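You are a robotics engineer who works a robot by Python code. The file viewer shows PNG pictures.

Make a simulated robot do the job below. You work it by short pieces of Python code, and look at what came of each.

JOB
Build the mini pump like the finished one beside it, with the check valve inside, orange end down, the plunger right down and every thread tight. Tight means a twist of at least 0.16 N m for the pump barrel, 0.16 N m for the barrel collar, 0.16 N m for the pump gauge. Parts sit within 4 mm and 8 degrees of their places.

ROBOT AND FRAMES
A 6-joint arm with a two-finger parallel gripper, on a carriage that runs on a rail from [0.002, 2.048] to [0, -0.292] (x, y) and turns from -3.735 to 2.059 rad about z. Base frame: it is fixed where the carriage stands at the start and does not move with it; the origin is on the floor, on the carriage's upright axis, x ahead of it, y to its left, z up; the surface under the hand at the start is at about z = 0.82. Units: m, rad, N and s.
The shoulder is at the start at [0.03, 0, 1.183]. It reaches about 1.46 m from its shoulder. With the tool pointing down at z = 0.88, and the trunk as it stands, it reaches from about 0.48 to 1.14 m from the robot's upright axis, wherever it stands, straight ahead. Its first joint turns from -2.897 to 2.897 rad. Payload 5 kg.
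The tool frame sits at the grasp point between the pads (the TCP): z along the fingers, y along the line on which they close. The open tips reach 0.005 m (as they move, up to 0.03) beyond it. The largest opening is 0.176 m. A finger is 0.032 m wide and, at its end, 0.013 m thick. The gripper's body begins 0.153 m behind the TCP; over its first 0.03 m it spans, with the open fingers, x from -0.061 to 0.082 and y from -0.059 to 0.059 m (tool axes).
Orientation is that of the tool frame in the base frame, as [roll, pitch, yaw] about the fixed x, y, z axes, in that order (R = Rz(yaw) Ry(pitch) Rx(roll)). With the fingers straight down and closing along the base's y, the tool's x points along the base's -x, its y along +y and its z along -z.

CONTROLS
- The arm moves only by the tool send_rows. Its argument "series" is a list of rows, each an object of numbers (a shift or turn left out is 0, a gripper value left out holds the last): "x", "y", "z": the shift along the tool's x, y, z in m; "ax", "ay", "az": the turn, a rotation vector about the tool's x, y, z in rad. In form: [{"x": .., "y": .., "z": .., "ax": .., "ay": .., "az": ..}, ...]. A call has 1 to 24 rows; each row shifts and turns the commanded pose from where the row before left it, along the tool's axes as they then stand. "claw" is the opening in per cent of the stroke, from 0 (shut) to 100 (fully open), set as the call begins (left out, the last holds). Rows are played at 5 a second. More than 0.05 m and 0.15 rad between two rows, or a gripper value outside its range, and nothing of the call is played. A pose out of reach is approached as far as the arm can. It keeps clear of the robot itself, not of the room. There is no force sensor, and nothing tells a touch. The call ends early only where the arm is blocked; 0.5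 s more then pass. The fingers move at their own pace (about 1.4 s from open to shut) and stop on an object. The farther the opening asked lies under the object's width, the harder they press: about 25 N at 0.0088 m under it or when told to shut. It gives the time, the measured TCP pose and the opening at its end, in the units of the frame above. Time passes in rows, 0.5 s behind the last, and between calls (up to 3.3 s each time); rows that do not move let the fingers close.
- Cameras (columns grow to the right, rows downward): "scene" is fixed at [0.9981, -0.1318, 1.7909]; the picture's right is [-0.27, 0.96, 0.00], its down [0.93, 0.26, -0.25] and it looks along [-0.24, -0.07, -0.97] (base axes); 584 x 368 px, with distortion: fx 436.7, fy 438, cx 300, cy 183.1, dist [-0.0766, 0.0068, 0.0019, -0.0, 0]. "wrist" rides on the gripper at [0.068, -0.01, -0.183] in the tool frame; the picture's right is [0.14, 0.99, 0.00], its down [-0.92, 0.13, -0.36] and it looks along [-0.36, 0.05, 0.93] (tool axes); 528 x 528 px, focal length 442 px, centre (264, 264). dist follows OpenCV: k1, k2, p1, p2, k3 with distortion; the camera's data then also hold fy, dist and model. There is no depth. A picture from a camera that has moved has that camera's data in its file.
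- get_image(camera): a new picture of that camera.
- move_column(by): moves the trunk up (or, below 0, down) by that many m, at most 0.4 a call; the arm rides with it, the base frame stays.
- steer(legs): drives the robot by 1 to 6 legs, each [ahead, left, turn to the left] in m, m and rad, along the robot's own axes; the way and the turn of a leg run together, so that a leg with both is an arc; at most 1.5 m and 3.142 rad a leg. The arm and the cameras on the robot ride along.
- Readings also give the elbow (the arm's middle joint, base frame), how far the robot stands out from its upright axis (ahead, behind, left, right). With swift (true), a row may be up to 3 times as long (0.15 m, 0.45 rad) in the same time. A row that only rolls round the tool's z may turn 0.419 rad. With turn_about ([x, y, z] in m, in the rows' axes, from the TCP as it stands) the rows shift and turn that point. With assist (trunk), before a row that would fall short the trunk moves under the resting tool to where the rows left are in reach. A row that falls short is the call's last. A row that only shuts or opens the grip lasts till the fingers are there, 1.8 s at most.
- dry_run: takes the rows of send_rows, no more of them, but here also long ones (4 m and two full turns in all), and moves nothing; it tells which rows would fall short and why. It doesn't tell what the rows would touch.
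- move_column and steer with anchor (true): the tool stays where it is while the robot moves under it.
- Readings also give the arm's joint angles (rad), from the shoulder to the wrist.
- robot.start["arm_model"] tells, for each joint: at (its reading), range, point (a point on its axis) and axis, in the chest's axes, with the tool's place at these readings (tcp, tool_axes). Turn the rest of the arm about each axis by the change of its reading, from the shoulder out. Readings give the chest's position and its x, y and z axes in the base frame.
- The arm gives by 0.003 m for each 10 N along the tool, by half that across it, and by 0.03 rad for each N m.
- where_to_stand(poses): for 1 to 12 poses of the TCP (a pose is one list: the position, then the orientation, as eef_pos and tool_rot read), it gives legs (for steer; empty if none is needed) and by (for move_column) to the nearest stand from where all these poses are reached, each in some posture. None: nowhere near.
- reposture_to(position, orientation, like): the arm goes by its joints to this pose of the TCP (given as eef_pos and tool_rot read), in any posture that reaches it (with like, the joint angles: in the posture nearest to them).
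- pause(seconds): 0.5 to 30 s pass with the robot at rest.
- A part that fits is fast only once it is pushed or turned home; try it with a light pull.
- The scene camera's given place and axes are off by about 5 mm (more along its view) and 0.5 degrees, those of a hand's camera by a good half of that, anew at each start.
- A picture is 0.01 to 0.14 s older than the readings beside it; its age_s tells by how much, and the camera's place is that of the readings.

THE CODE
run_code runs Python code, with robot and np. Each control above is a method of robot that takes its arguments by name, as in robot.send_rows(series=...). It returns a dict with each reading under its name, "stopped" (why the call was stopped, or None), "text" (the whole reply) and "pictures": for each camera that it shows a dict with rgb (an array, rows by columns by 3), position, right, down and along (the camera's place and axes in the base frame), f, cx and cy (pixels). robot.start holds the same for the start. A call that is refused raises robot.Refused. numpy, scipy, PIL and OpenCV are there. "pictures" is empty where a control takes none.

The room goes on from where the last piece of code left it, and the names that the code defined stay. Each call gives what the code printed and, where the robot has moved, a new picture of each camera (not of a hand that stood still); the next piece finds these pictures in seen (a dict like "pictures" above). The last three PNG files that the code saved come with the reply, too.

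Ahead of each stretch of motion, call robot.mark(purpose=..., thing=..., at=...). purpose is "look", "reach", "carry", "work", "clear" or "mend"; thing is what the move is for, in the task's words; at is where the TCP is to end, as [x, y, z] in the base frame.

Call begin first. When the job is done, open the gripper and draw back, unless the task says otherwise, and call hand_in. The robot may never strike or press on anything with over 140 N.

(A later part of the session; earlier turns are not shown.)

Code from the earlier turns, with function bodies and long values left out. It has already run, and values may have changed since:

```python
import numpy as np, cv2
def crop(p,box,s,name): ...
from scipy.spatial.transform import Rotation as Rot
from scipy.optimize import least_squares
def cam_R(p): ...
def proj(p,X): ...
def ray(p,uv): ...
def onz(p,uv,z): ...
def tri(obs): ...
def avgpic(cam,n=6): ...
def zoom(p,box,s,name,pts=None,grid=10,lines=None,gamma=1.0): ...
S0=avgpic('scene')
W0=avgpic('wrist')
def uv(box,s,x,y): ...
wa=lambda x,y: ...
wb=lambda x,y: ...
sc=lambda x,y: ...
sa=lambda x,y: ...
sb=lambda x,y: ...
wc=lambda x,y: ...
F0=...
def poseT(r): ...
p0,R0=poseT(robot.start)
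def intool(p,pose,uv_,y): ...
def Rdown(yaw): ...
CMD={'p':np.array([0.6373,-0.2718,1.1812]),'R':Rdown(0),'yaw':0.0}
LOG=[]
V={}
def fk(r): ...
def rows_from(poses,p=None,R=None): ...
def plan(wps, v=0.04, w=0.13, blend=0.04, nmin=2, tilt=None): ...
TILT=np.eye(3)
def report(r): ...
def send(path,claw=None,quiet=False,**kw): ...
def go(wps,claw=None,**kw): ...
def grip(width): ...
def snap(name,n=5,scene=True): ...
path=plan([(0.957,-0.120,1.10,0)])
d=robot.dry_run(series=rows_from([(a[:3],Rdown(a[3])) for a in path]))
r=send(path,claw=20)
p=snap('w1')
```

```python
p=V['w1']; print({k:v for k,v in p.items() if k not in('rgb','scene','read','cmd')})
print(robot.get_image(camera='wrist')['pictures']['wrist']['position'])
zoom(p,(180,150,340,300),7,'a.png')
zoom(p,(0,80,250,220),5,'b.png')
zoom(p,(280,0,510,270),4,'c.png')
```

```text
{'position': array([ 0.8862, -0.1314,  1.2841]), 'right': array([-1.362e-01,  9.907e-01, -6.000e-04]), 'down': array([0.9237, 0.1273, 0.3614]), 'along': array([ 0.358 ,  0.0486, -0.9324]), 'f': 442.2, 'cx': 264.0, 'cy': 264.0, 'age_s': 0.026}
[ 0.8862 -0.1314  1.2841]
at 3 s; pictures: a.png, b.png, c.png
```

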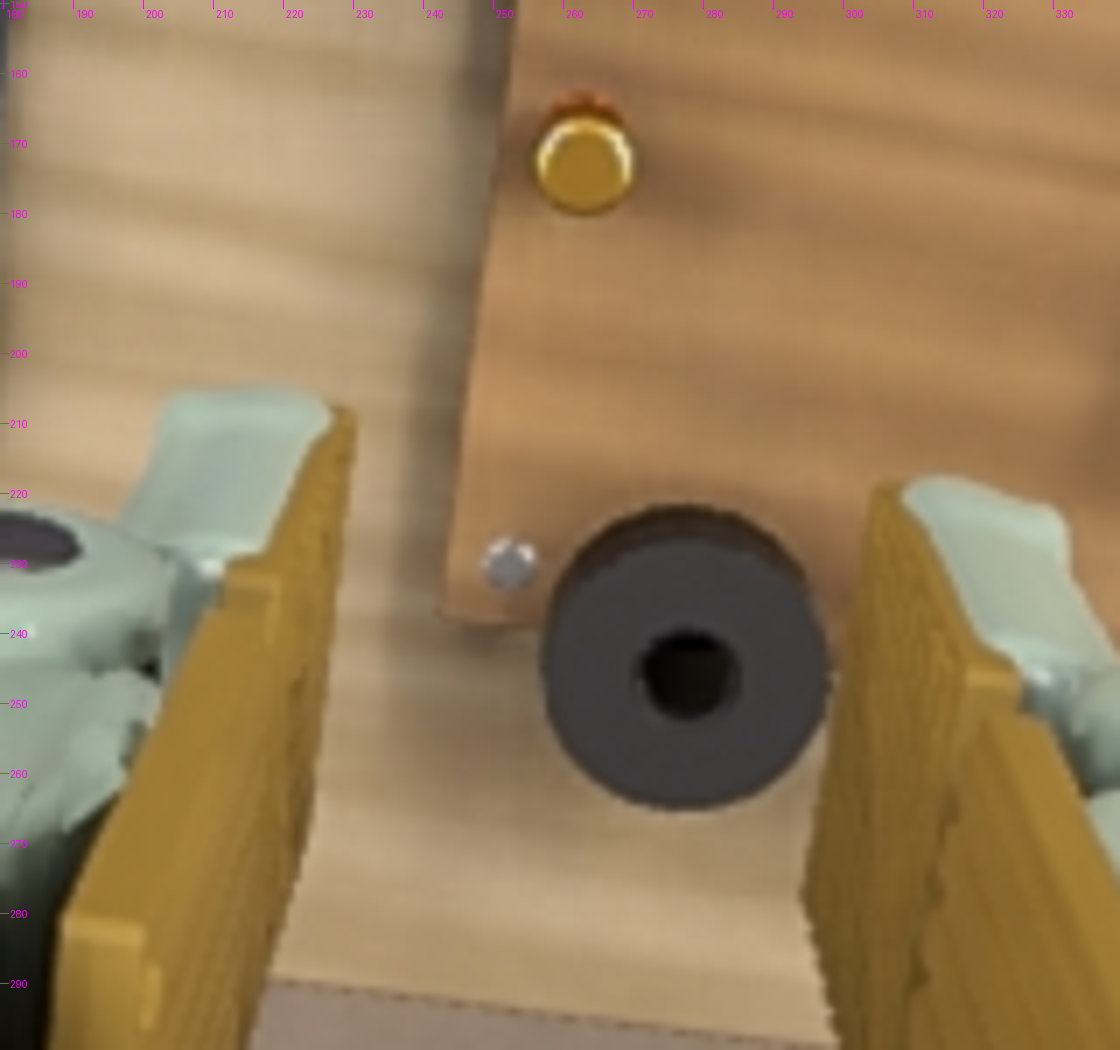

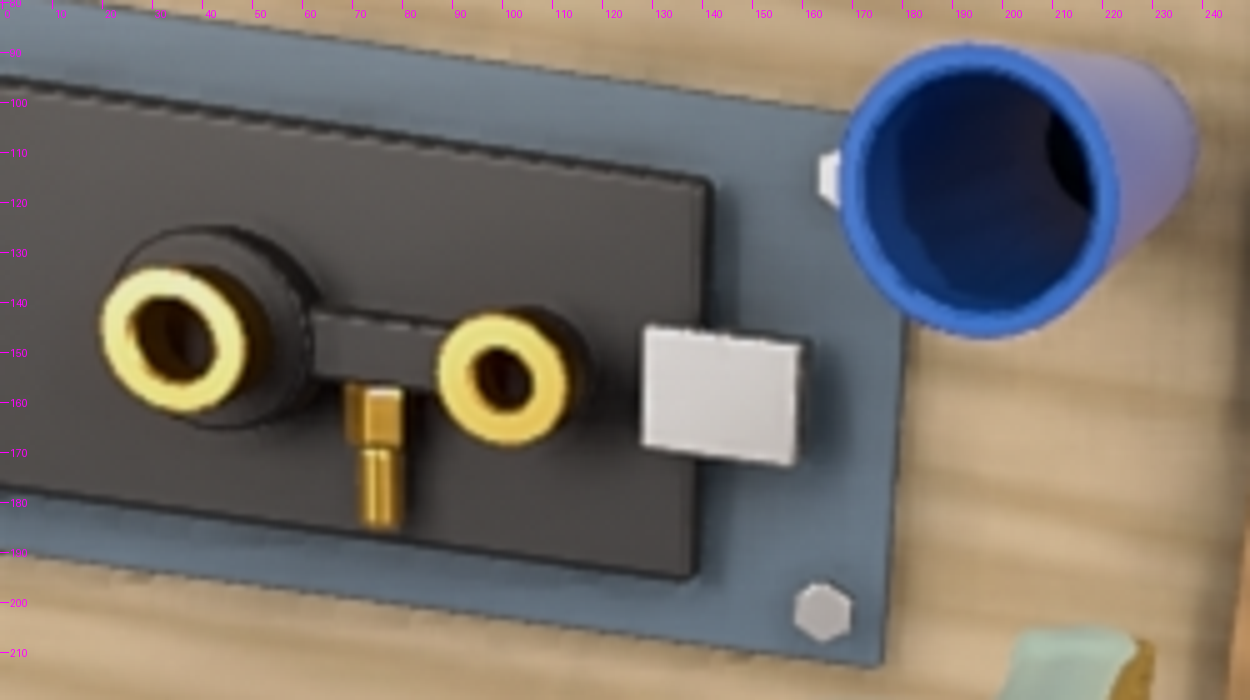

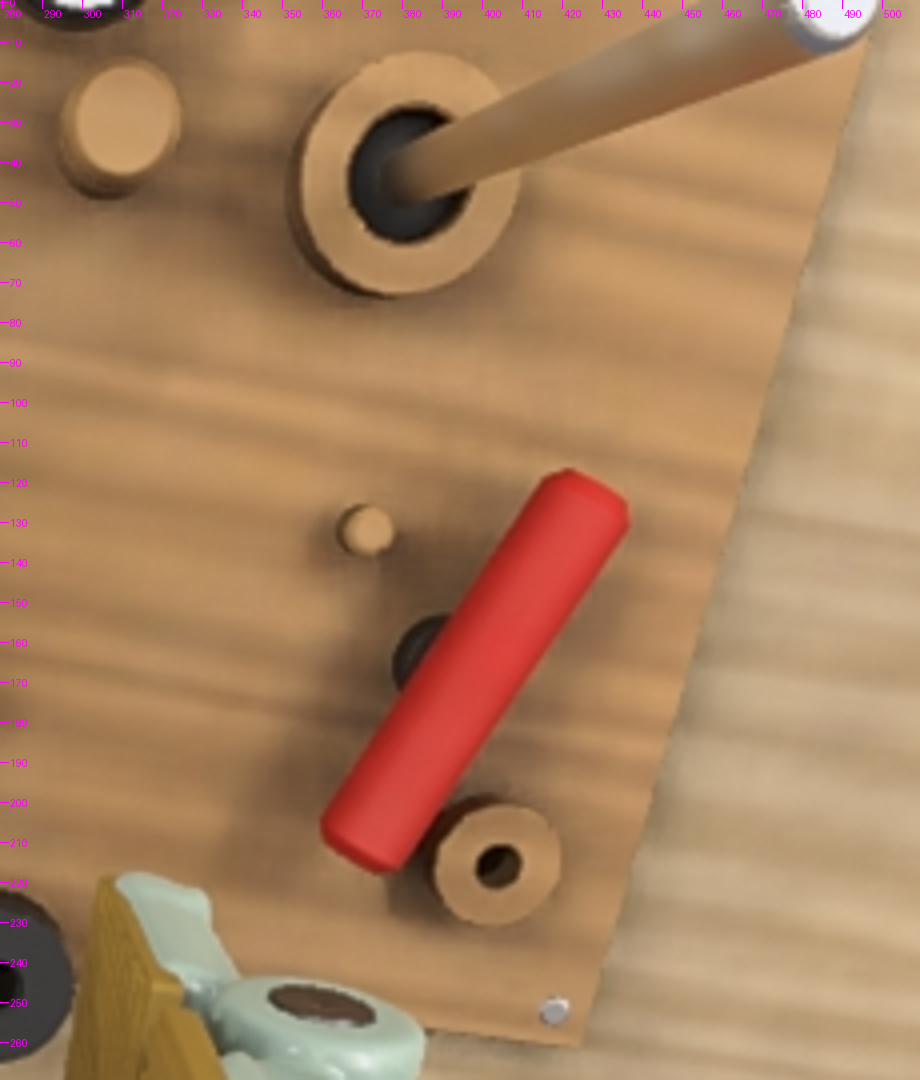

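```python
a1=lambda x,y:uv((180,150),7,x,y); b1=lambda x,y:uv((0,80),5,x,y); c1=lambda x,y:uv((280,0),4,x,y)
OBS={k:{'w0':w,'S':s} for k,(w,s) in F0.items() if k not in('board1',)}
for k,q in {'valve':a1(585,166),'collar':a1(688,672),'boss':b1(173,339),'gport':b1(503,379),'bolt4':b1(822,612),'bc2':b1(708,185),'bc3':b1(693,574),'barreltop':b1(979,191),
 'peg':c1(125,118),'holder':c1(410,174),'smallpeg':c1(369,530),'gholder':c1(498,865),'screw':c1(555,1011)}.items(): OBS[k]['w1']=q
OBS['screw2']={'w1':a1(510,563),'S':sc(160,866)}
V['S']=S0
def corr(p,he,dv=None):
    # he: rotvec(3)+shift(3) in camera axes ; dv: per view rotvec+shift in base axes
    q=dict(p); R=cam_R(p); U,_,Vt=np.linalg.svd(R); R=U@Vt
    pos=np.array(p['position'])+he[3:]@R; R=Rot.from_rotvec(he[:3]).as_matrix()@R
    if dv is not None: R=R@Rot.from_rotvec(dv[:3]).as_matrix().T; pos=pos+dv[3:]
    q['position']=pos; q['right'],q['down'],q['along']=R; return q
def bundle(OBS,sp=0.0005,sr=0.0007,px=0.3,verbose=True):
    ks=list(OBS); vs=sorted({v for k in ks for v in OBS[k] if v!='S'})
    X0=np.array([tri([(V[v],q) for v,q in OBS[k].items()])[0] for k in ks])
    def un(x):
        C={'S':corr(V['S'],x[6:12])}
        for i,v in enumerate(vs): C[v]=corr(V[v],x[:6],x[12+6*i:18+6*i])
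        return C,x[12+6*len(vs):].reshape(-1,3)
    def res(x):
        C,X=un(x); r=[x[:3]/0.005,x[3:6]/0.0025,x[6:9]/0.007,x[9:12]/np.array([.005,.005,.008])]
        for i in range(len(vs)): r+=[x[12+6*i:15+6*i]/sr,x[15+6*i:18+6*i]/sp]
        for j,k in enumerate(ks):
            for v,q in OBS[k].items(): r.append((proj(C[v],X[j])[0]-q)/px)
        return np.concatenate(r)
    s=least_squares(res,np.r_[np.zeros(12+6*len(vs)),X0.ravel()],x_scale=1e-3,loss='soft_l1',f_scale=2)
    C,X=un(s.x); cov=np.linalg.inv(s.jac.T@s.jac); sd=np.sqrt(np.diag(cov))
    if verbose:
        print('he',s.x[:6].round(4),sd[:6].round(4),'\nscene',s.x[6:12].round(4))
        for i,v in enumerate(vs): print(v,s.x[12+6*i:18+6*i].round(4))
        for j,k in enumerate(ks): print(k,X[j].round(4),(sd[12+6*len(vs)+3*j:][:3]*1e3).round(1),{v:tuple((proj(C[v],X[j])[0]-q).round(1).tolist()) for v,q in OBS[k].items()})
    return s.x[:6],C,dict(zip(ks,X))
HE,C,PT=bundle(OBS)
pose=(np.array(V['w1']['position'])-Rdown(0)@np.array([0.0686,-0.0094,-0.1838]),Rdown(0))
for q,y in [(a1(355,412),-0.0178),(a1(872,488),0.0178),(a1(802,890),0.0178)]:
    print(intool(V['w1'],pose,q,y).round(4),intool(C['w1'],pose,q,y).round(4), intool(V['w1'],pose,q,y).round(4))
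for z in (0.02,0.025,0.03,0.035):
    print(z,[ (pose[1].T@(onz(C['w1'],q,pose[0][2]-z)-pose[0])).round(4) for q in (a1(355,412),a1(872,488),a1(802,890))])
```

```text
he [-0.0011 -0.0003 -0.0011  0.0005  0.0005  0.0001] [0.0024 0.0035 0.0028 0.0023 0.0024 0.0024] 
scene [ 0.0028  0.0031 -0.     -0.0017 -0.0023  0.0023]
w0 [-0.0002 -0.0001  0.0002  0.     -0.      0.    ]
w1 [ 0.0002  0.0001 -0.0002  0.      0.     -0.    ]
bolt1 [ 0.9181 -0.4357  0.832 ] [3.  3.1 3.3] {'w0': (-0.1, 0.0), 'S': (0.1, 0.0)}
bolt2 [ 1.0039 -0.4363  0.8311] [3.  3.1 3.3] {'w0': (0.0, -0.0), 'S': (-0.0, -0.0)}
bolt3 [ 0.9185 -0.219   0.8324] [2.8 3.1 3. ] {'w0': (-0.1, 0.0), 'S': (0.1, 0.0)}
bolt4 [ 1.0051 -0.2196  0.8309] [2.8 3.1 3. ] {'w0': (-0.2, 0.2), 'S': (-0.1, 0.2), 'w1': (0.2, -0.2)}
boss [ 0.9616 -0.3352  0.8632] [2.8 3.  2.9] {'w0': (-0.1, 0.1), 'S': (-0.2, 0.0), 'w1': (0.2, -0.1)}
gport [ 0.9618 -0.277   0.8569] [2.8 3.  2.9] {'w0': (0.1, -0.0), 'S': (-0.0, 0.2), 'w1': (-0.0, -0.1)}
bc1 [ 0.9226 -0.408   0.8381] [2.9 3.1 3.2] {'w0': (0.0, -0.0), 'S': (-0.0, -0.0)}
bc2 [ 0.9234 -0.2453  0.8358] [2.8 3.1 2.9] {'w0': (0.2, -0.1), 'S': (0.1, 0.0), 'w1': (-0.2, 0.1)}
bc3 [ 0.9994 -0.2451  0.8376] [2.8 3.1 3. ] {'w0': (0.1, -0.1), 'S': (-0.0, -0.1), 'w1': (-0.1, 0.1)}
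bc4 [ 0.9999 -0.4093  0.837 ] [3.  3.1 3.2] {'w0': (0.2, -0.0), 'S': (-0.3, -0.1)}
gauge [ 0.7941 -0.113   0.8672] [2.7 3.1 2.9] {'w0': (-0.0, 0.0), 'S': (0.1, -0.0)}
peg [ 0.8318 -0.0988  0.8686] [2.7 3.  2.8] {'w0': (0.1, -0.0), 'S': (0.1, -0.0), 'w1': (-0.1, 0.0)}
holder [ 0.8321 -0.0338  0.8534] [2.7 3.1 2.9] {'w0': (-0.1, 0.0), 'S': (-0.0, -0.0), 'w1': (0.1, 0.0)}
rodtop [ 0.8322 -0.0332  1.0486] [2.5 2.7 2.7] {'w0': (0.1, -0.0), 'S': (-0.1, 0.0)}
smallpeg [ 0.907  -0.0241  0.8456] [2.7 3.1 3. ] {'w0': (-0.2, 0.0), 'S': (0.0, -0.1), 'w1': (0.1, 0.0)}
gholder [0.9825 0.0258 0.8478] [2.8 3.1 3.1] {'w0': (-0.0, -0.0), 'S': (0.1, -0.1), 'w1': (-0.0, 0.1)}
screw [1.0226 0.0555 0.8351] [2.8 3.1 3.2] {'w0': (0.2, -0.0), 'S': (-0.0, 0.0), 'w1': (-0.1, 0.0)}
valve [ 0.9572 -0.122   0.8596] [2.7 3.  2.9] {'w0': (0.2, -0.0), 'S': (-0.2, 0.1), 'w1': (-0.0, -0.1)}
collar [ 1.0293 -0.0968  0.8537] [2.8 3.  3. ] {'w0': (-0.3, 0.0), 'S': (0.1, -0.1), 'w1': (0.1, 0.1)}
barreltop [ 0.9053 -0.1688  1.0122] [2.5 2.7 2.6] {'w0': (0.0, -0.0), 'S': (0.1, -0.0), 'w1': (-0.1, 0.0)}
ref1 [ 0.744  -0.4941  0.8313] [2.9 3.3 3.5] {'w0': (-0.2, -0.0), 'S': (0.4, 0.2)}
ref2 [ 0.8191 -0.4789  0.8299] [3.  3.2 3.4] {'w0': (0.1, 0.0), 'S': (-0.1, -0.1)}
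screw2 [ 1.0217 -0.1247  0.8358] [2.9 3.1 3.9] {'w1': (0.0, 0.0), 'S': (-0.0, -0.0)}
[ 0.0195 -0.0178  0.0067] [ 0.0152 -0.0178  0.0225] [ 0.0195 -0.0178  0.0067]
[0.014  0.0178 0.0263] [0.0151 0.0178 0.0209] [0.014  0.0178 0.0263]
[-0.0167  0.0178  0.0259] [-0.0149  0.0178  0.0209] [-0.0167  0.0178  0.0259]
0.02 [array([ 0.0158, -0.0177,  0.02  ]), array([0.0153, 0.0177, 0.02  ]), array([-0.0145,  0.0177,  0.02  ])]
0.025 [array([ 0.0146, -0.0179,  0.025 ]), array([0.014 , 0.0183, 0.025 ]), array([-0.0166,  0.0183,  0.025 ])]
0.03 [array([ 0.0133, -0.0181,  0.03  ]), array([0.0127, 0.019 , 0.03  ]), array([-0.0186,  0.019 ,  0.03  ])]
0.035 [array([ 0.012 , -0.0183,  0.035 ]), array([0.0114, 0.0196, 0.035 ]), array([-0.0206,  0.0196,  0.035 ])]
at 3 s; pictures: none, as the robot has not moved
```

```python
def orth(R):
    U,_,Vt=np.linalg.svd(R); return U@Vt
CT=np.array([0.0686,-0.0094,-0.1838]); RCT=orth(cam_R(W0))@Rdown(0)
def toolpose(p):
    R=orth(cam_R(p)).T@RCT; return np.array(p['position'])-R@CT,R
def where(p):
    t,R=toolpose(p); c=p['cmd']
    print('tcp(cam)',t.round(4),'-cmd mm',((t-c['p'])*1e3).round(1),'rot',Rot.from_matrix(R@c['R'].T).as_rotvec().round(4))
where(V['w1'])
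r=go([(0.959,-0.120,0.915,0)],v=0.035)
p=snap('w2'); where(p)
q=corr(p,HE)
zoom(p,(180,130,350,300),6,'a.png',pts=proj(q,[PT['valve'],PT['screw2']]))
```

```text
tcp(cam) [ 0.955  -0.1223  1.1003] -cmd mm [-2.  -2.3  0.3] rot [-0.0016 -0.0008 -0.0009]
t 5.0 stop None pos [ 0.9585 -0.1197  0.9146] err mm [-0.5  0.3 -0.4] fk-cmd [ 0.3  0.2 -0.8] rot err [ 0.0006 -0.003  -0.0016] w 0.0356 q [0.129, 0.949, 0.0, 1.346, 0.003, 0.845, -0.129] chest 1.1833
w2 cam in cmd tool [ 0.0678 -0.0112 -0.1829]
tcp(cam) [ 0.9604 -0.1217  0.9143] -cmd mm [ 1.4 -1.7 -0.7] rot [ 0.001  -0.0032 -0.001 ]
at 5 s; pictures: scene, wrist, a.png
```

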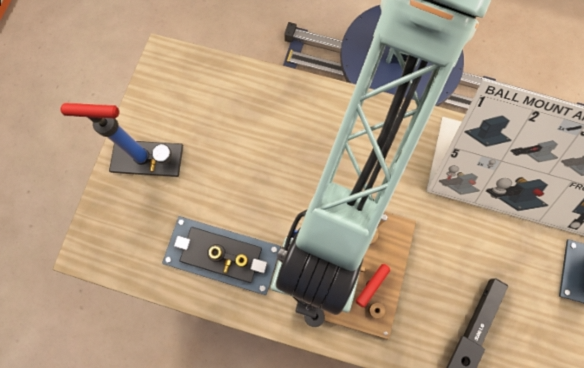

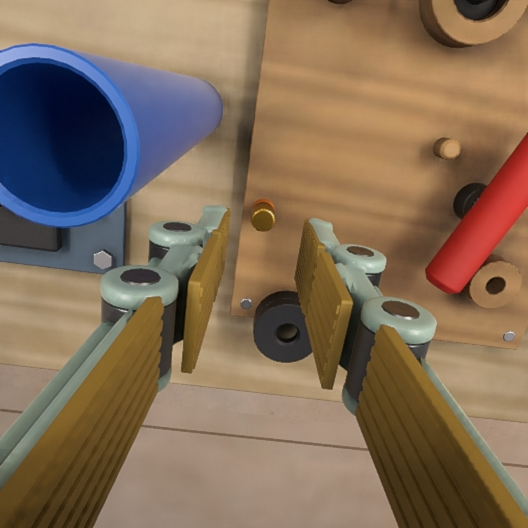

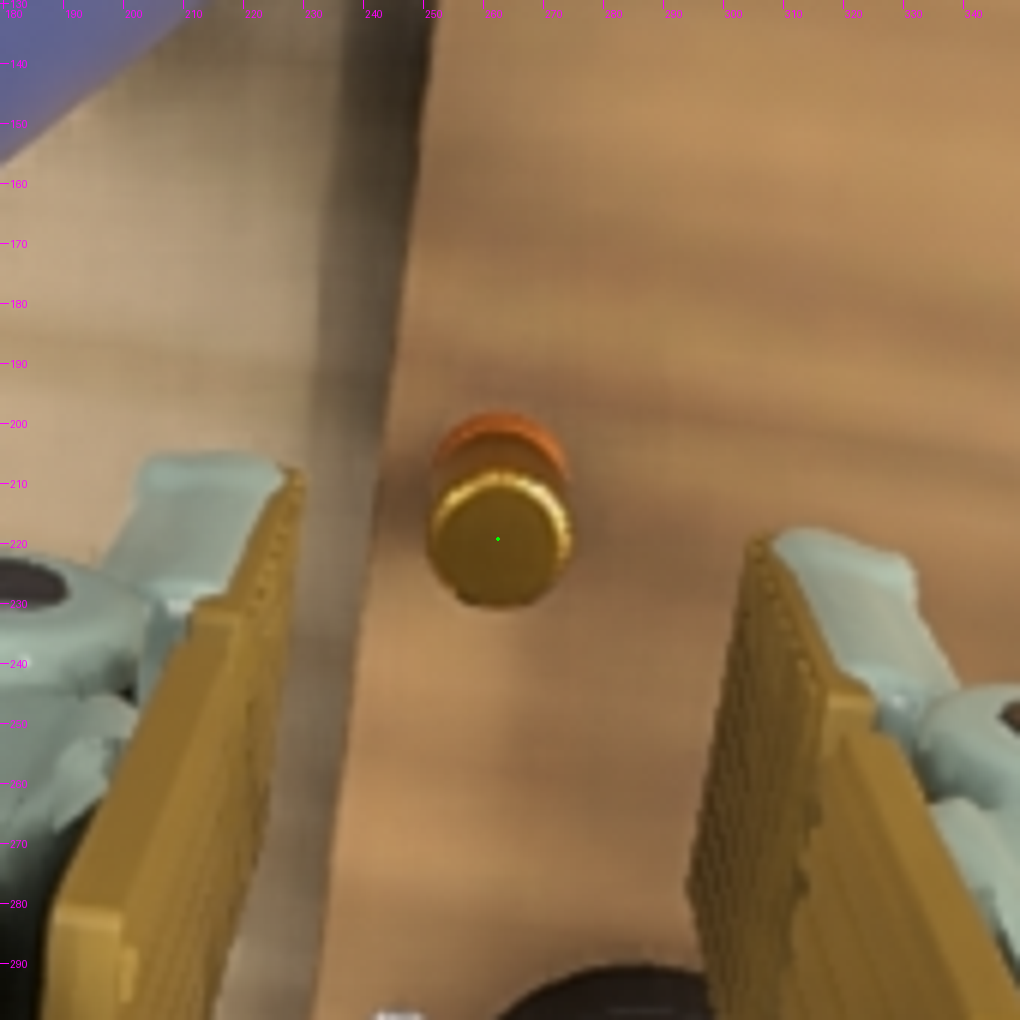

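```python
r=go([(0.9562,-0.1203,0.8735,0)],v=0.015)
p=snap('w3'); where(p)
zoom(p,(180,150,350,320),6,'a.png',pts=proj(corr(p,HE),[PT['valve'],PT['screw2']]))
```

```text
t 6.3 stop None pos [ 0.9553 -0.1193  0.8725] err mm [-0.9  1.  -1. ] fk-cmd [-0.7  1.  -1. ] rot err [ 0.0006 -0.003  -0.0016] w 0.0356 q [0.129, 0.986, 0.0, 1.365, 0.003, 0.789, -0.129] chest 1.1833
w3 cam in cmd tool [ 0.0695 -0.0093 -0.1809]
tcp(cam) [ 0.9561 -0.12    0.8709] -cmd mm [-0.1  0.3 -2.6] rot [ 0.0017 -0.0044 -0.0011]
at 6 s; pictures: scene, wrist, a.png
```

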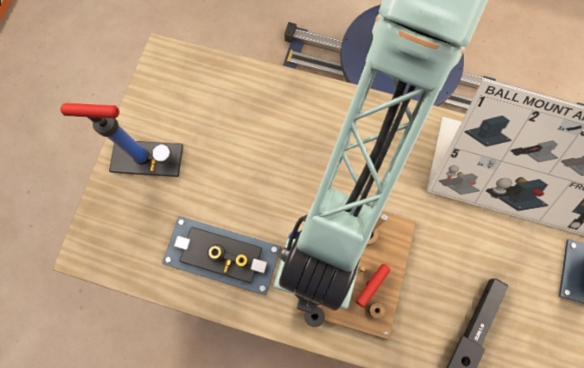

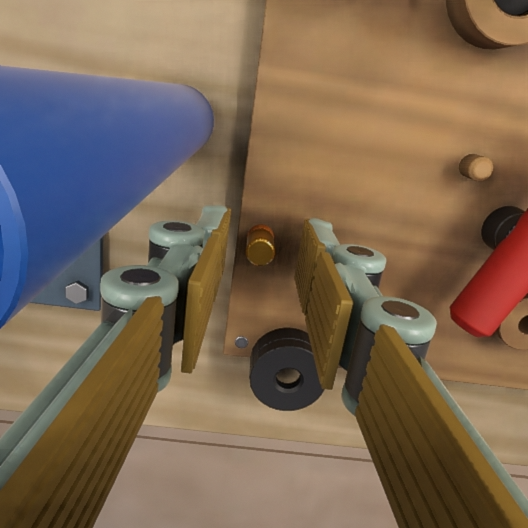

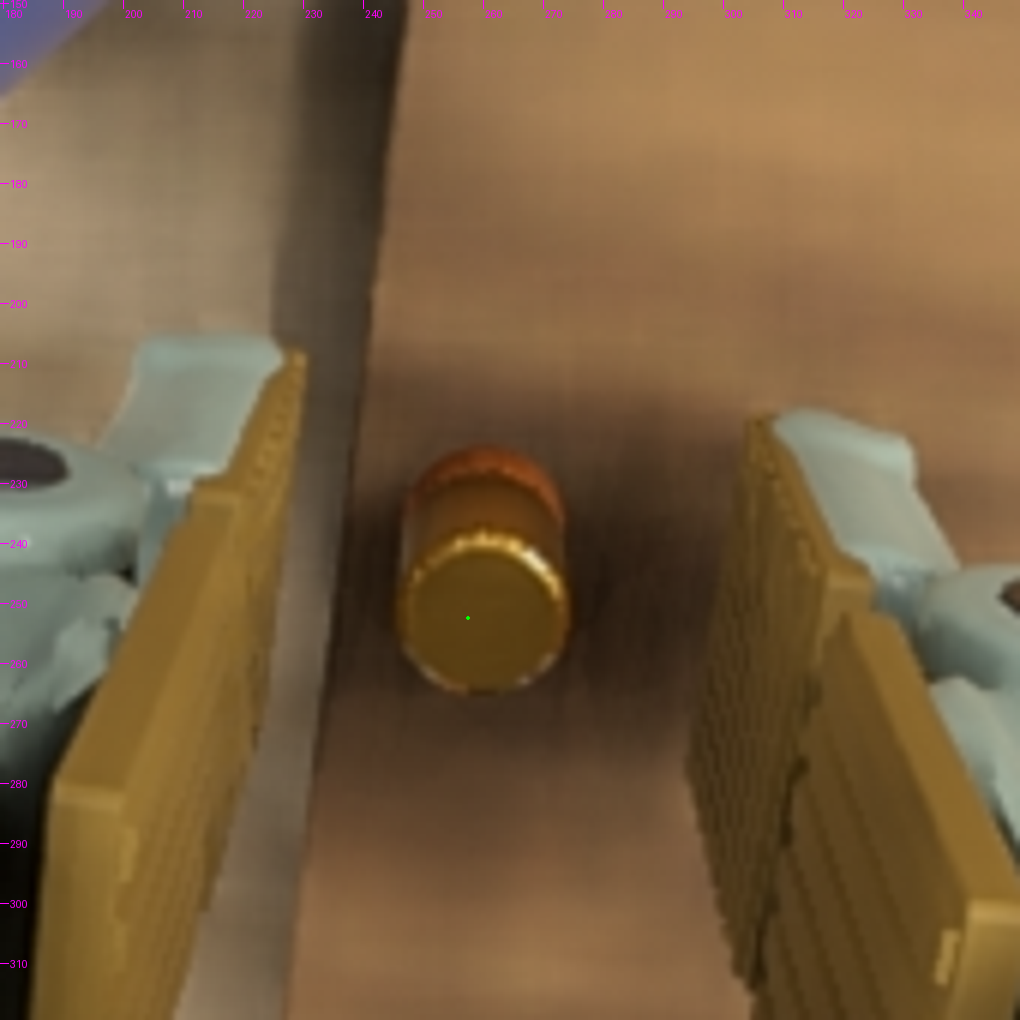

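```python
r=grip(0.002)
p=snap('w4'); where(p)
zoom(p,(200,170,330,300),8,'a.png')
zoom(V['w3'],(230,310,350,430),8,'b.png',gamma=0.6)
```

```text
t 7.0 stop None pos [ 0.9553 -0.1192  0.8726] err mm [-0.9  1.1 -0.9] fk-cmd [-0.7  0.9  0.1] rot err [ 0.0026 -0.002  -0.0006] w 0.0134 q [0.129, 0.984, 0.0, 1.367, 0.003, 0.787, -0.129] chest 1.1833
w4 cam in cmd tool [ 0.0696 -0.0092 -0.1809]
tcp(cam) [ 0.9561 -0.1199  0.871 ] -cmd mm [-0.1  0.4 -2.5] rot [ 0.0017 -0.0049 -0.001 ]
at 7 s; pictures: scene, wrist, a.png, b.png
```

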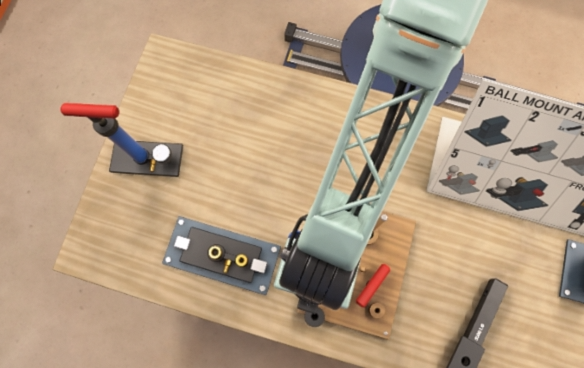

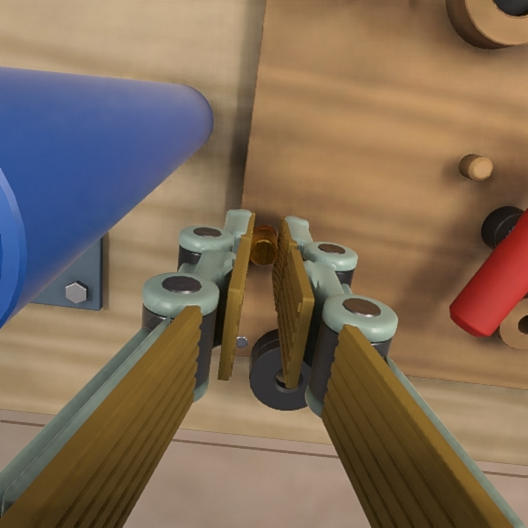

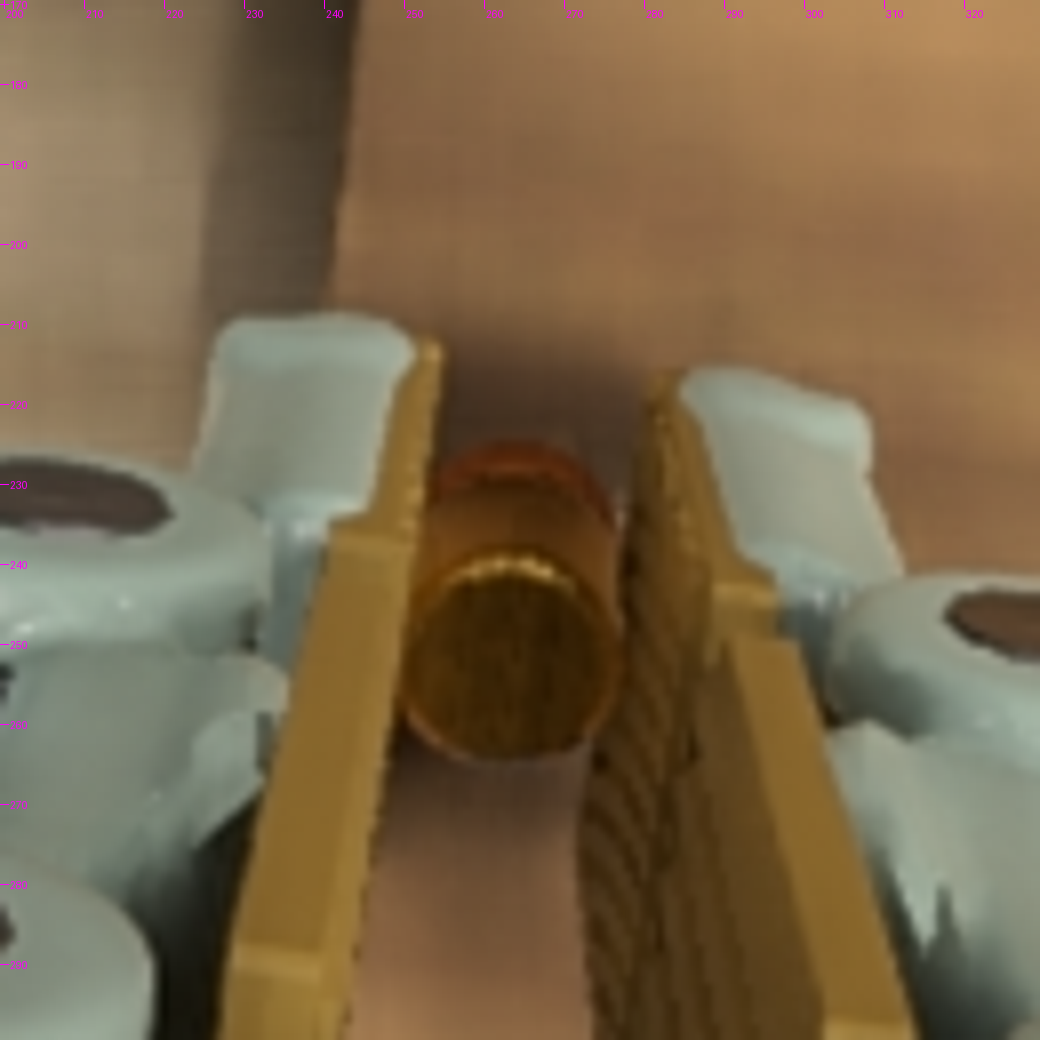

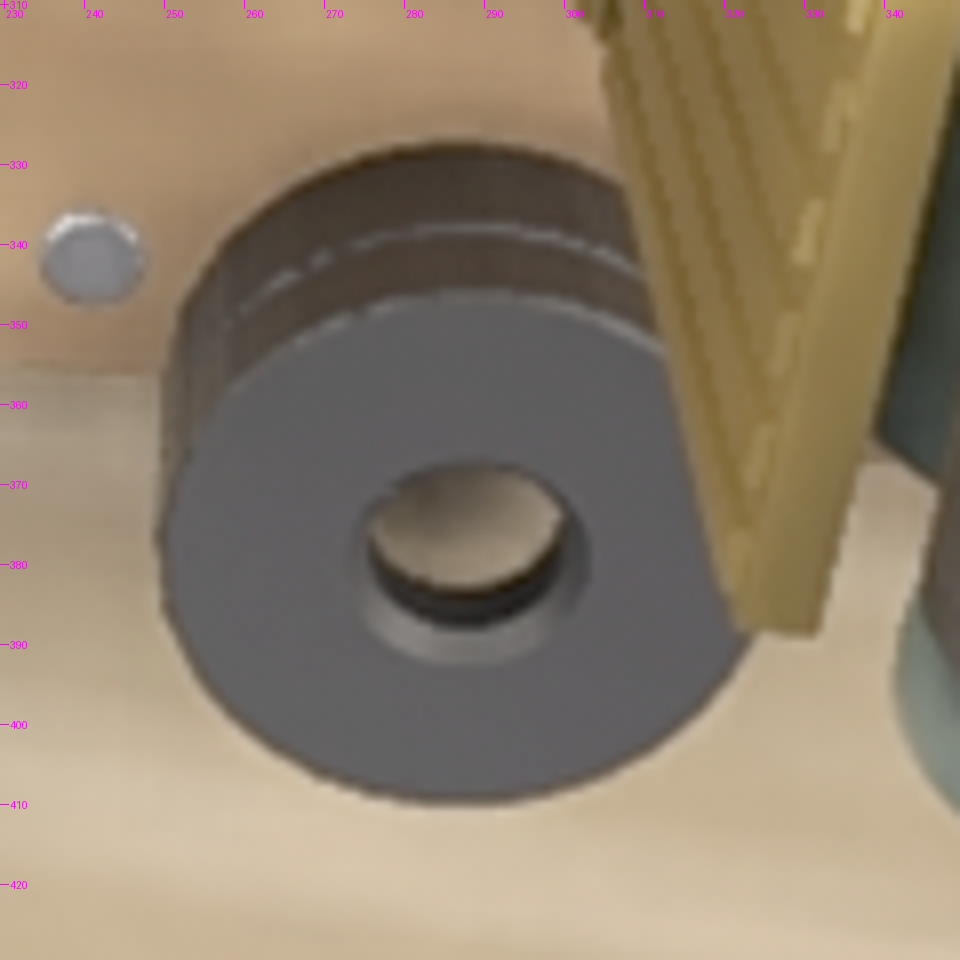

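```python
robot.mark(purpose='carry',thing='check valve',at=[0.9616,-0.335,0.889])
r=go([(0.958,-0.1203,0.935,0),(0.985,-0.18,0.945,0),(0.982,-0.335,0.935,0)],v=0.035,blend=0.03)
p=snap('w5'); where(p)
zoom(p,(200,110,420,290),5.5,'a.png',pts=proj(corr(p,HE),[PT['boss'],PT['gport']]))
zoom(p,(0,0,528,300),2.4,'b.png',grid=20,pts=proj(corr(p,HE),list(PT.values())))
```

```text
t 9.5 stop None pos [ 0.9821 -0.3347  0.9344] err mm [ 0.1  0.3 -0.6] fk-cmd [-0.2  0.3 -0.8] rot err [ 0.0046  0.001  -0.0026] w 0.0134 q [0.339, 1.042, 0.0, 1.073, 0.003, 1.028, -0.339] chest 1.1833
w5 cam in cmd tool [ 0.0695 -0.0097 -0.1828]
tcp(cam) [ 0.9816 -0.335   0.9342] -cmd mm [-0.4 -0.  -0.8] rot [ 0.0014 -0.0025  0.0004]
at 9 s; pictures: scene, wrist, a.png, b.png
```

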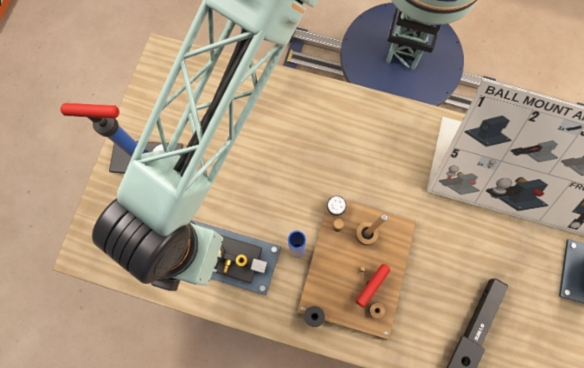

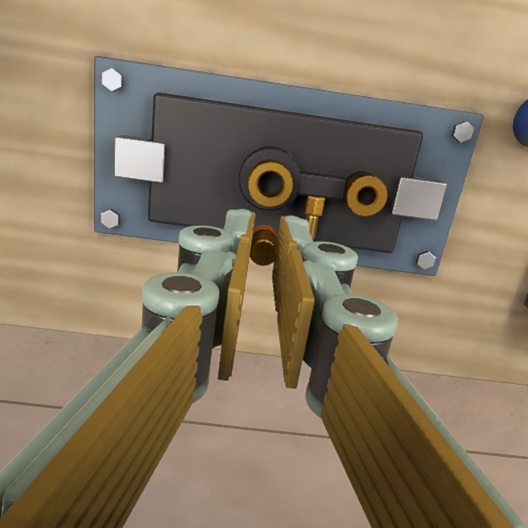

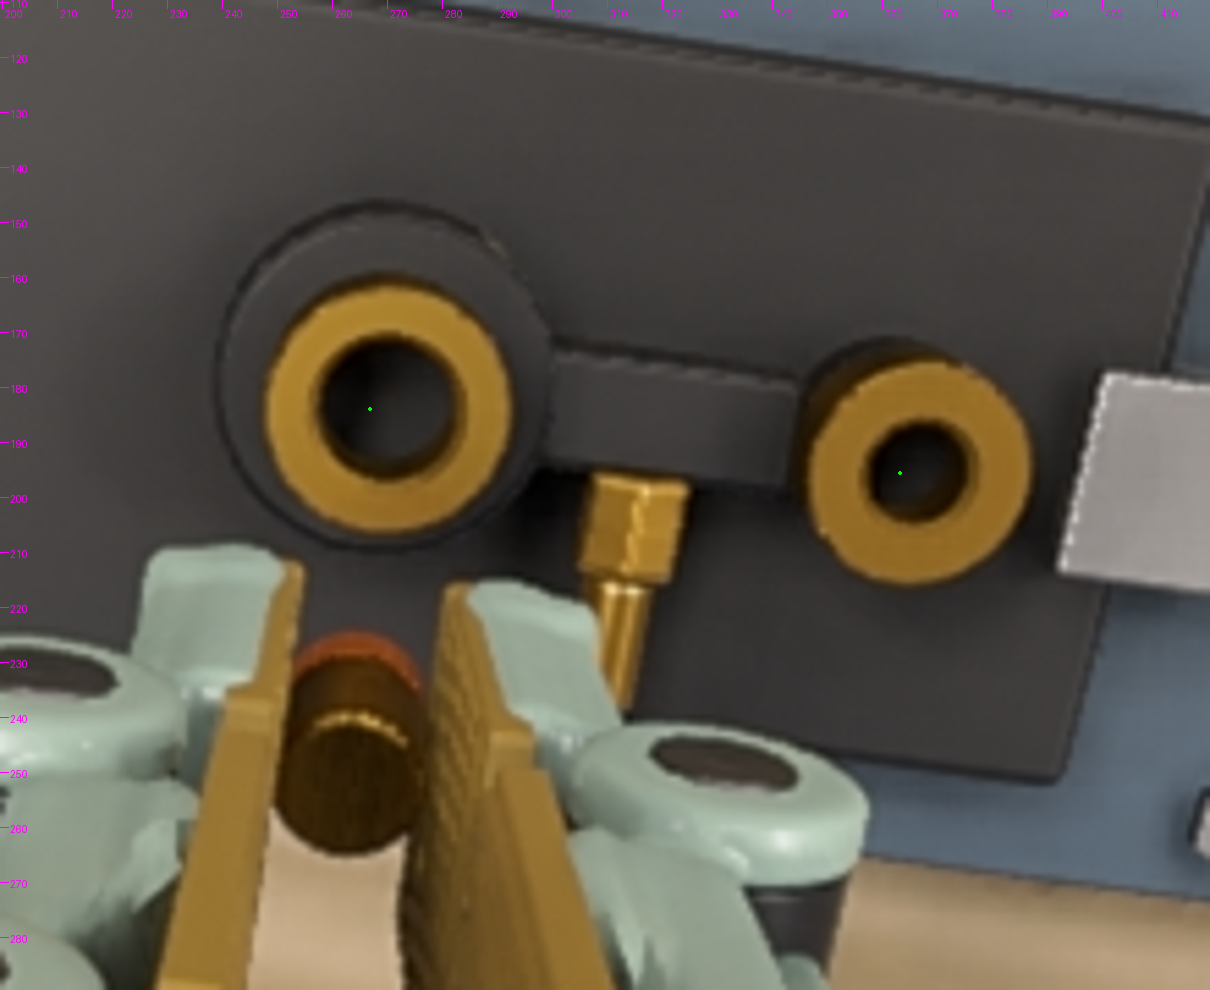

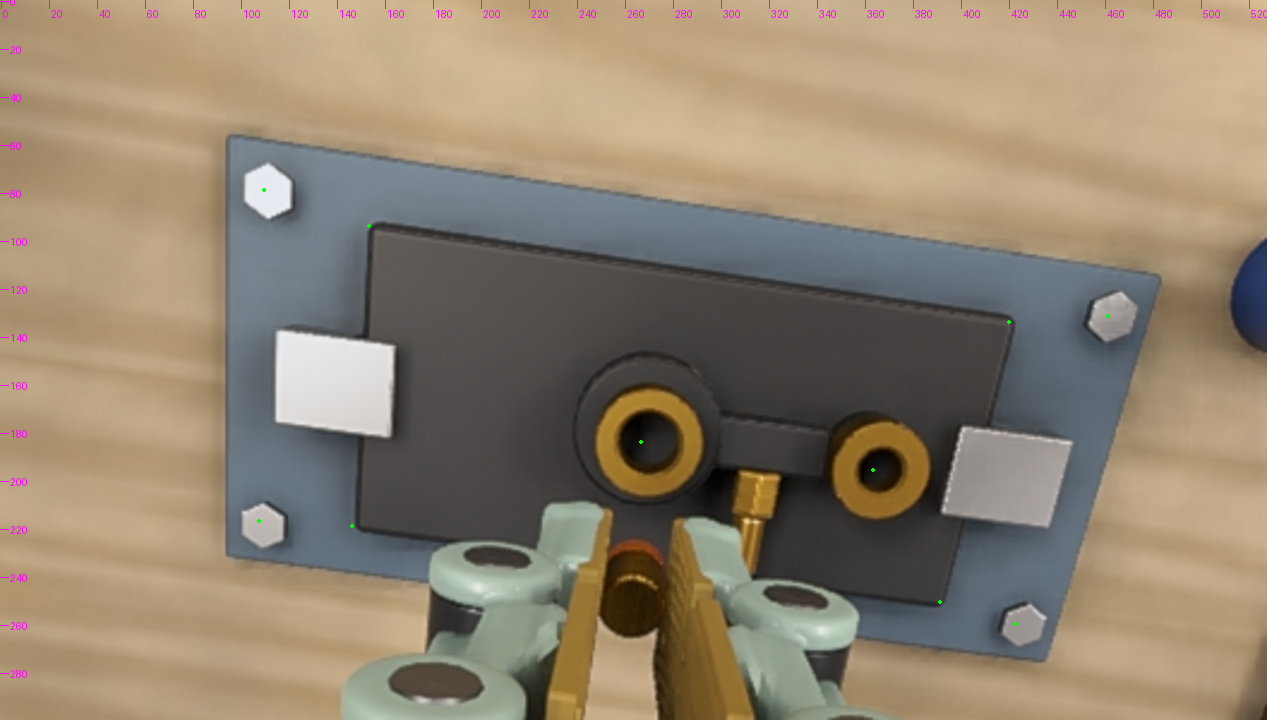

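```python
from scipy.ndimage import map_coordinates, gaussian_filter
def circ(X,r,th): return np.array(X)+r*np.stack([np.cos(th),np.sin(th),0*th],1)
def edgepts(p,X,r,srch=3.,arc=(0,360),n=90,sig=0.6,sign=None):
    im=np.stack([gaussian_filter(p['rgb'][...,k].astype(float),sig) for k in range(3)],-1)
    th=np.radians(np.linspace(arc[0],arc[1],n,endpoint=False)); a=proj(p,circ(X,r,th)); b=proj(p,circ(X,r,th+0.01))
    t=b-a; t/=np.linalg.norm(t,axis=1)[:,None]; nn=np.stack([t[:,1],-t[:,0]],1); nn*=np.sign(((a-proj(p,X))*nn).sum(1))[:,None]
    s=np.arange(-srch,srch+.01,.1); out=[];st=[]
    for ai,ni in zip(a,nn):
        q=ai+s[:,None]*ni
        if q.min()<1 or q[:,0].max()>im.shape[1]-2 or q[:,1].max()>im.shape[0]-2: continue
        f=lambda qq:np.stack([map_coordinates(im[...,k],[qq[:,1],qq[:,0]],order=1) for k in range(3)],1)
        g=f(q+.5*ni)-f(q-.5*ni); m=np.linalg.norm(g,axis=1) if sign is None else g@np.array(sign,float)
        i=m.argmax()
        if i<2 or i>len(s)-3 or m[i]<3: continue
        w=np.clip(m-0.6*m[i],0,None)*(np.abs(s-s[i])<1.3); out.append(ai+(w@s/w.sum())*ni); st.append(m[i])
    return np.array(out),np.array(st)
def onzs(p,uvs,z): return np.array([onz(p,q,z) for q in uvs])
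def fitcirc(p,X,r,arc=(0,360),srch=(4,2,1.5),fixr=False,sign=None,n=90):
    X=np.array(X,float).copy()
    for sr in srch:
        e,st=edgepts(p,X,r,sr,arc,sign=sign,n=n)
        if len(e)<8: return None
        Q=onzs(p,e,X[2])[:,:2]; sc_=np.linalg.norm(X-p['position'])/p['f']; r0=r
        f=lambda x:(np.linalg.norm(Q-x[:2],axis=1)-(r0 if fixr else x[2]))/sc_
        s=least_squares(f,[X[0],X[1],r],loss='cauchy',f_scale=.3,x_scale=1e-3); X[:2]=s.x[:2]; r=r0 if fixr else s.x[2]
    return dict(X=X,r=r,uv=proj(p,X)[0],res=np.median(np.abs(s.fun)),e=e,inl=(np.abs(s.fun)<.5).mean())
def show(p,fits,box,s,name,gamma=1):
    th=np.linspace(0,2*np.pi,60); zoom(p,box,s,name,lines=[proj(p,circ(f['X'],f['r'],th)) for f in fits],gamma=gamma)
CT=np.array([0.0683,-0.0100,-0.1832])
# nominal camera rotation in the tool frame from all views so far
RCT=Rot.from_matrix([orth(cam_R(V[k]))@fk(V[k]['read'])[1] for k in V if k!='S']).mean().as_matrix()
print(RCT.round(4))
def fused(p):
    a=toolpose(p); b=fk(p['read']); c=poseT(p['read'])
    return .3*a[0]+.45*b[0]+.25*c[0], Rot.from_matrix([a[1],b[1],c[1]]).mean(weights=[.35,.45,.2]).as_matrix()
def camat(p,pose,he):
    q=dict(p); R=Rot.from_rotvec(he[:3]).as_matrix()@RCT@pose[1].T
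    q['position']=pose[0]+pose[1]@(CT+he[3:]); q['right'],q['down'],q['along']=R; q['pose']=pose; return q
def bundle(OBS,sp=0.0005,sr=0.0009,px=0.25,verbose=True,extra=None):
    ks=[k for k in OBS if len(OBS[k])>1]; vs=sorted({v for k in ks for v in OBS[k] if v!='S'})
    X0=np.array([tri([(V[v],q) for v,q in OBS[k].items()])[0] for k in ks]); FU={v:fused(V[v]) for v in vs}
    byv={v:([j for j,k in enumerate(ks) if v in OBS[k]],np.array([OBS[k][v] for k in ks if v in OBS[k]])) for v in vs+['S']}
    def un(x):
        C={'S':corr(V['S'],x[6:12])}
        for i,v in enumerate(vs):
            d=x[12+6*i:18+6*i]; C[v]=camat(V[v],(FU[v][0]+d[3:],Rot.from_rotvec(d[:3]).as_matrix()@FU[v][1]),x[:6])
        return C,x[12+6*len(vs):].reshape(-1,3)
    def res(x):
        C,X=un(x); r=[x[:3]/0.005,x[3:6]/0.0025,x[6:9]/0.007,x[9:12]/np.array([.005,.005,.008])]
        for i in range(len(vs)): r+=[x[12+6*i:15+6*i]/sr,x[15+6*i:18+6*i]/sp]
        for v,(js,q) in byv.items(): r.append(((proj(C[v],X[js])-q)/px).ravel())
        if extra: r.append(extra(x[:6],C,dict(zip(ks,X))))
        return np.concatenate(r)
    s=least_squares(res,np.r_[np.zeros(12+6*len(vs)),X0.ravel()],x_scale=1e-3,loss='soft_l1',f_scale=2)
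    C,X=un(s.x); sd=np.sqrt(np.diag(np.linalg.inv(s.jac.T@s.jac)))
    print('he',s.x[:6].round(4),sd[:6].round(4),'\nscene',s.x[6:12].round(4))
    if verbose:
        for i,v in enumerate(vs): print(v,s.x[12+6*i:18+6*i].round(4),'-cmd',((C[v]['pose'][0]-V[v]['cmd']['p'])*1e3).round(1),Rot.from_matrix(C[v]['pose'][1]@V[v]['cmd']['R'].T).as_rotvec().round(4))
        for j,k in enumerate(ks): print(k,X[j].round(4),{v:tuple((proj(C[v],X[j])[0]-q).round(1).tolist()) for v,q in OBS[k].items()})
    return s.x[:6],C,dict(zip(ks,X))
a5=lambda x,y:uv((200,110),5.5,x,y); b5=lambda x,y:uv((0,0),2.4,x,y)
for k,q in {'boss':a5(388,407),'gport':a5(919,471),'bolt1':b5(268,191),'bolt2':b5(263,525),'bolt3':b5(1112,316),'bolt4':b5(1023,624)}.items(): OBS[k]['w5']=q
OBS['valve']['w2']=uv((180,130),6,500,541); OBS['valve']['w3']=uv((180,150),6,485,613)
OBS['collar']['w3']=uv((230,310),8,469,560); OBS['screw2']['w3']=uv((230,310),8,92,264)
for k,q in {'bolt4':(102.5,259),'screw2':(246,303.5),'smallpeg':(449,148),'gholder':(495.5,285.5),'screw':(509,336.5)}.items(): OBS[k]['w2']=q
for k,q in {'bolt4':(75.5,292),'smallpeg':(480.5,168)}.items(): OBS[k]['w3']=q
HE,C,PT=bundle(OBS,verbose=False)
RAD={'boss':.0131,'gport':.0119,'bolt1':.0059,'bolt2':.0059,'bolt3':.0059,'bolt4':.0059,'screw':.0035,'screw2':.0035,'smallpeg':.005,'gholder':.0045}
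for k in RAD:
    for v in OBS[k]:
        if v=='S': continue
        f=fitcirc(C[v],onz(C[v],OBS[k][v],PT[k][2]),RAD[k],srch=(2.5,1.8,1.5))
        if f: print(k,v,(f['uv']-OBS[k][v]).round(2),round(f['r']*1e3,2),round(f['res'],2),round(f['inl'],2))
zoom(V['w2'],(420,120,528,360),4,'a.png',pts=[OBS[k]['w2'] for k in OBS if 'w2' in OBS[k]])
zoom(V['w3'],(440,140,528,200),8,'b.png',pts=[OBS[k]['w3'] for k in OBS if 'w3' in OBS[k]])
zoom(V['w3'],(50,260,110,320),8,'c.png',pts=[OBS[k]['w3'] for k in OBS if 'w3' in OBS[k]])
```

```text
[[ 1.383e-01  9.904e-01 -2.000e-04]
 [-9.233e-01  1.289e-01 -3.619e-01]
 [-3.584e-01  5.030e-02  9.322e-01]]
he [-0.002  -0.004   0.0009 -0.0007  0.0005 -0.0002] [0.0015 0.0017 0.0019 0.0023 0.0023 0.0024] 
scene [ 0.0036  0.0024  0.0041 -0.0014 -0.0031  0.0037]
boss w0 [0.15 0.23] 13.13 0.09 0.92
boss w1 [0.02 0.28] 12.73 0.1 1.0
boss w5 [0.05 0.9 ] 12.69 0.09 0.99
gport w0 [0.21 0.32] 12.46 0.11 0.98
gport w1 [-0.23  0.27] 11.86 0.09 1.0
gport w5 [0.08 0.75] 11.98 0.1 0.98
bolt1 w0 [-0.13 -0.09] 5.75 0.1 1.0
bolt1 w5 [0.02 0.15] 5.78 0.27 0.86
bolt2 w0 [-0.17  0.49] 5.6 0.14 1.0
bolt2 w5 [0.03 0.42] 5.81 0.23 0.84
bolt3 w0 [ 0.13 -0.12] 5.97 0.13 0.97
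bolt3 w5 [0.52 0.34] 5.78 0.26 0.86
bolt4 w0 [-0.04  0.44] 5.95 0.13 1.0
bolt4 w1 [0.15 0.03] 5.83 0.14 1.0
bolt4 w5 [0.35 0.6 ] 5.92 0.24 0.87
bolt4 w2 [-0.29  0.66] 5.85 0.25 0.81
bolt4 w3 [0.13 0.81] 5.83 0.31 0.79
screw w0 [-0.2   0.52] 3.3 0.21 0.98
screw w1 [ 0.25 -0.27] 3.44 0.13 0.93
screw w2 [-0.01 -1.05] 3.59 0.16 0.9
screw2 w1 [ 0.   -0.39] 3.58 0.2 0.94
screw2 w3 [-0.05  0.33] 3.5 0.34 0.83
screw2 w2 [-0.43  0.93] 3.41 0.24 0.81
smallpeg w0 [-0.01  0.21] 5.3 0.16 0.88
smallpeg w1 [0.06 0.25] 5.12 0.21 0.79
smallpeg w2 [0.46 1.37] 5.53 0.1 0.89
smallpeg w3 [-0.2   0.75] 5.59 0.11 0.9
gholder w0 [0.2  0.38] 5.56 0.08 1.0
gholder w1 [0.22 0.5 ] 5.75 0.05 1.0
gholder w2 [-0.34 -0.32] 5.94 0.07 1.0
at 9 s; pictures: a.png, b.png, c.png
```

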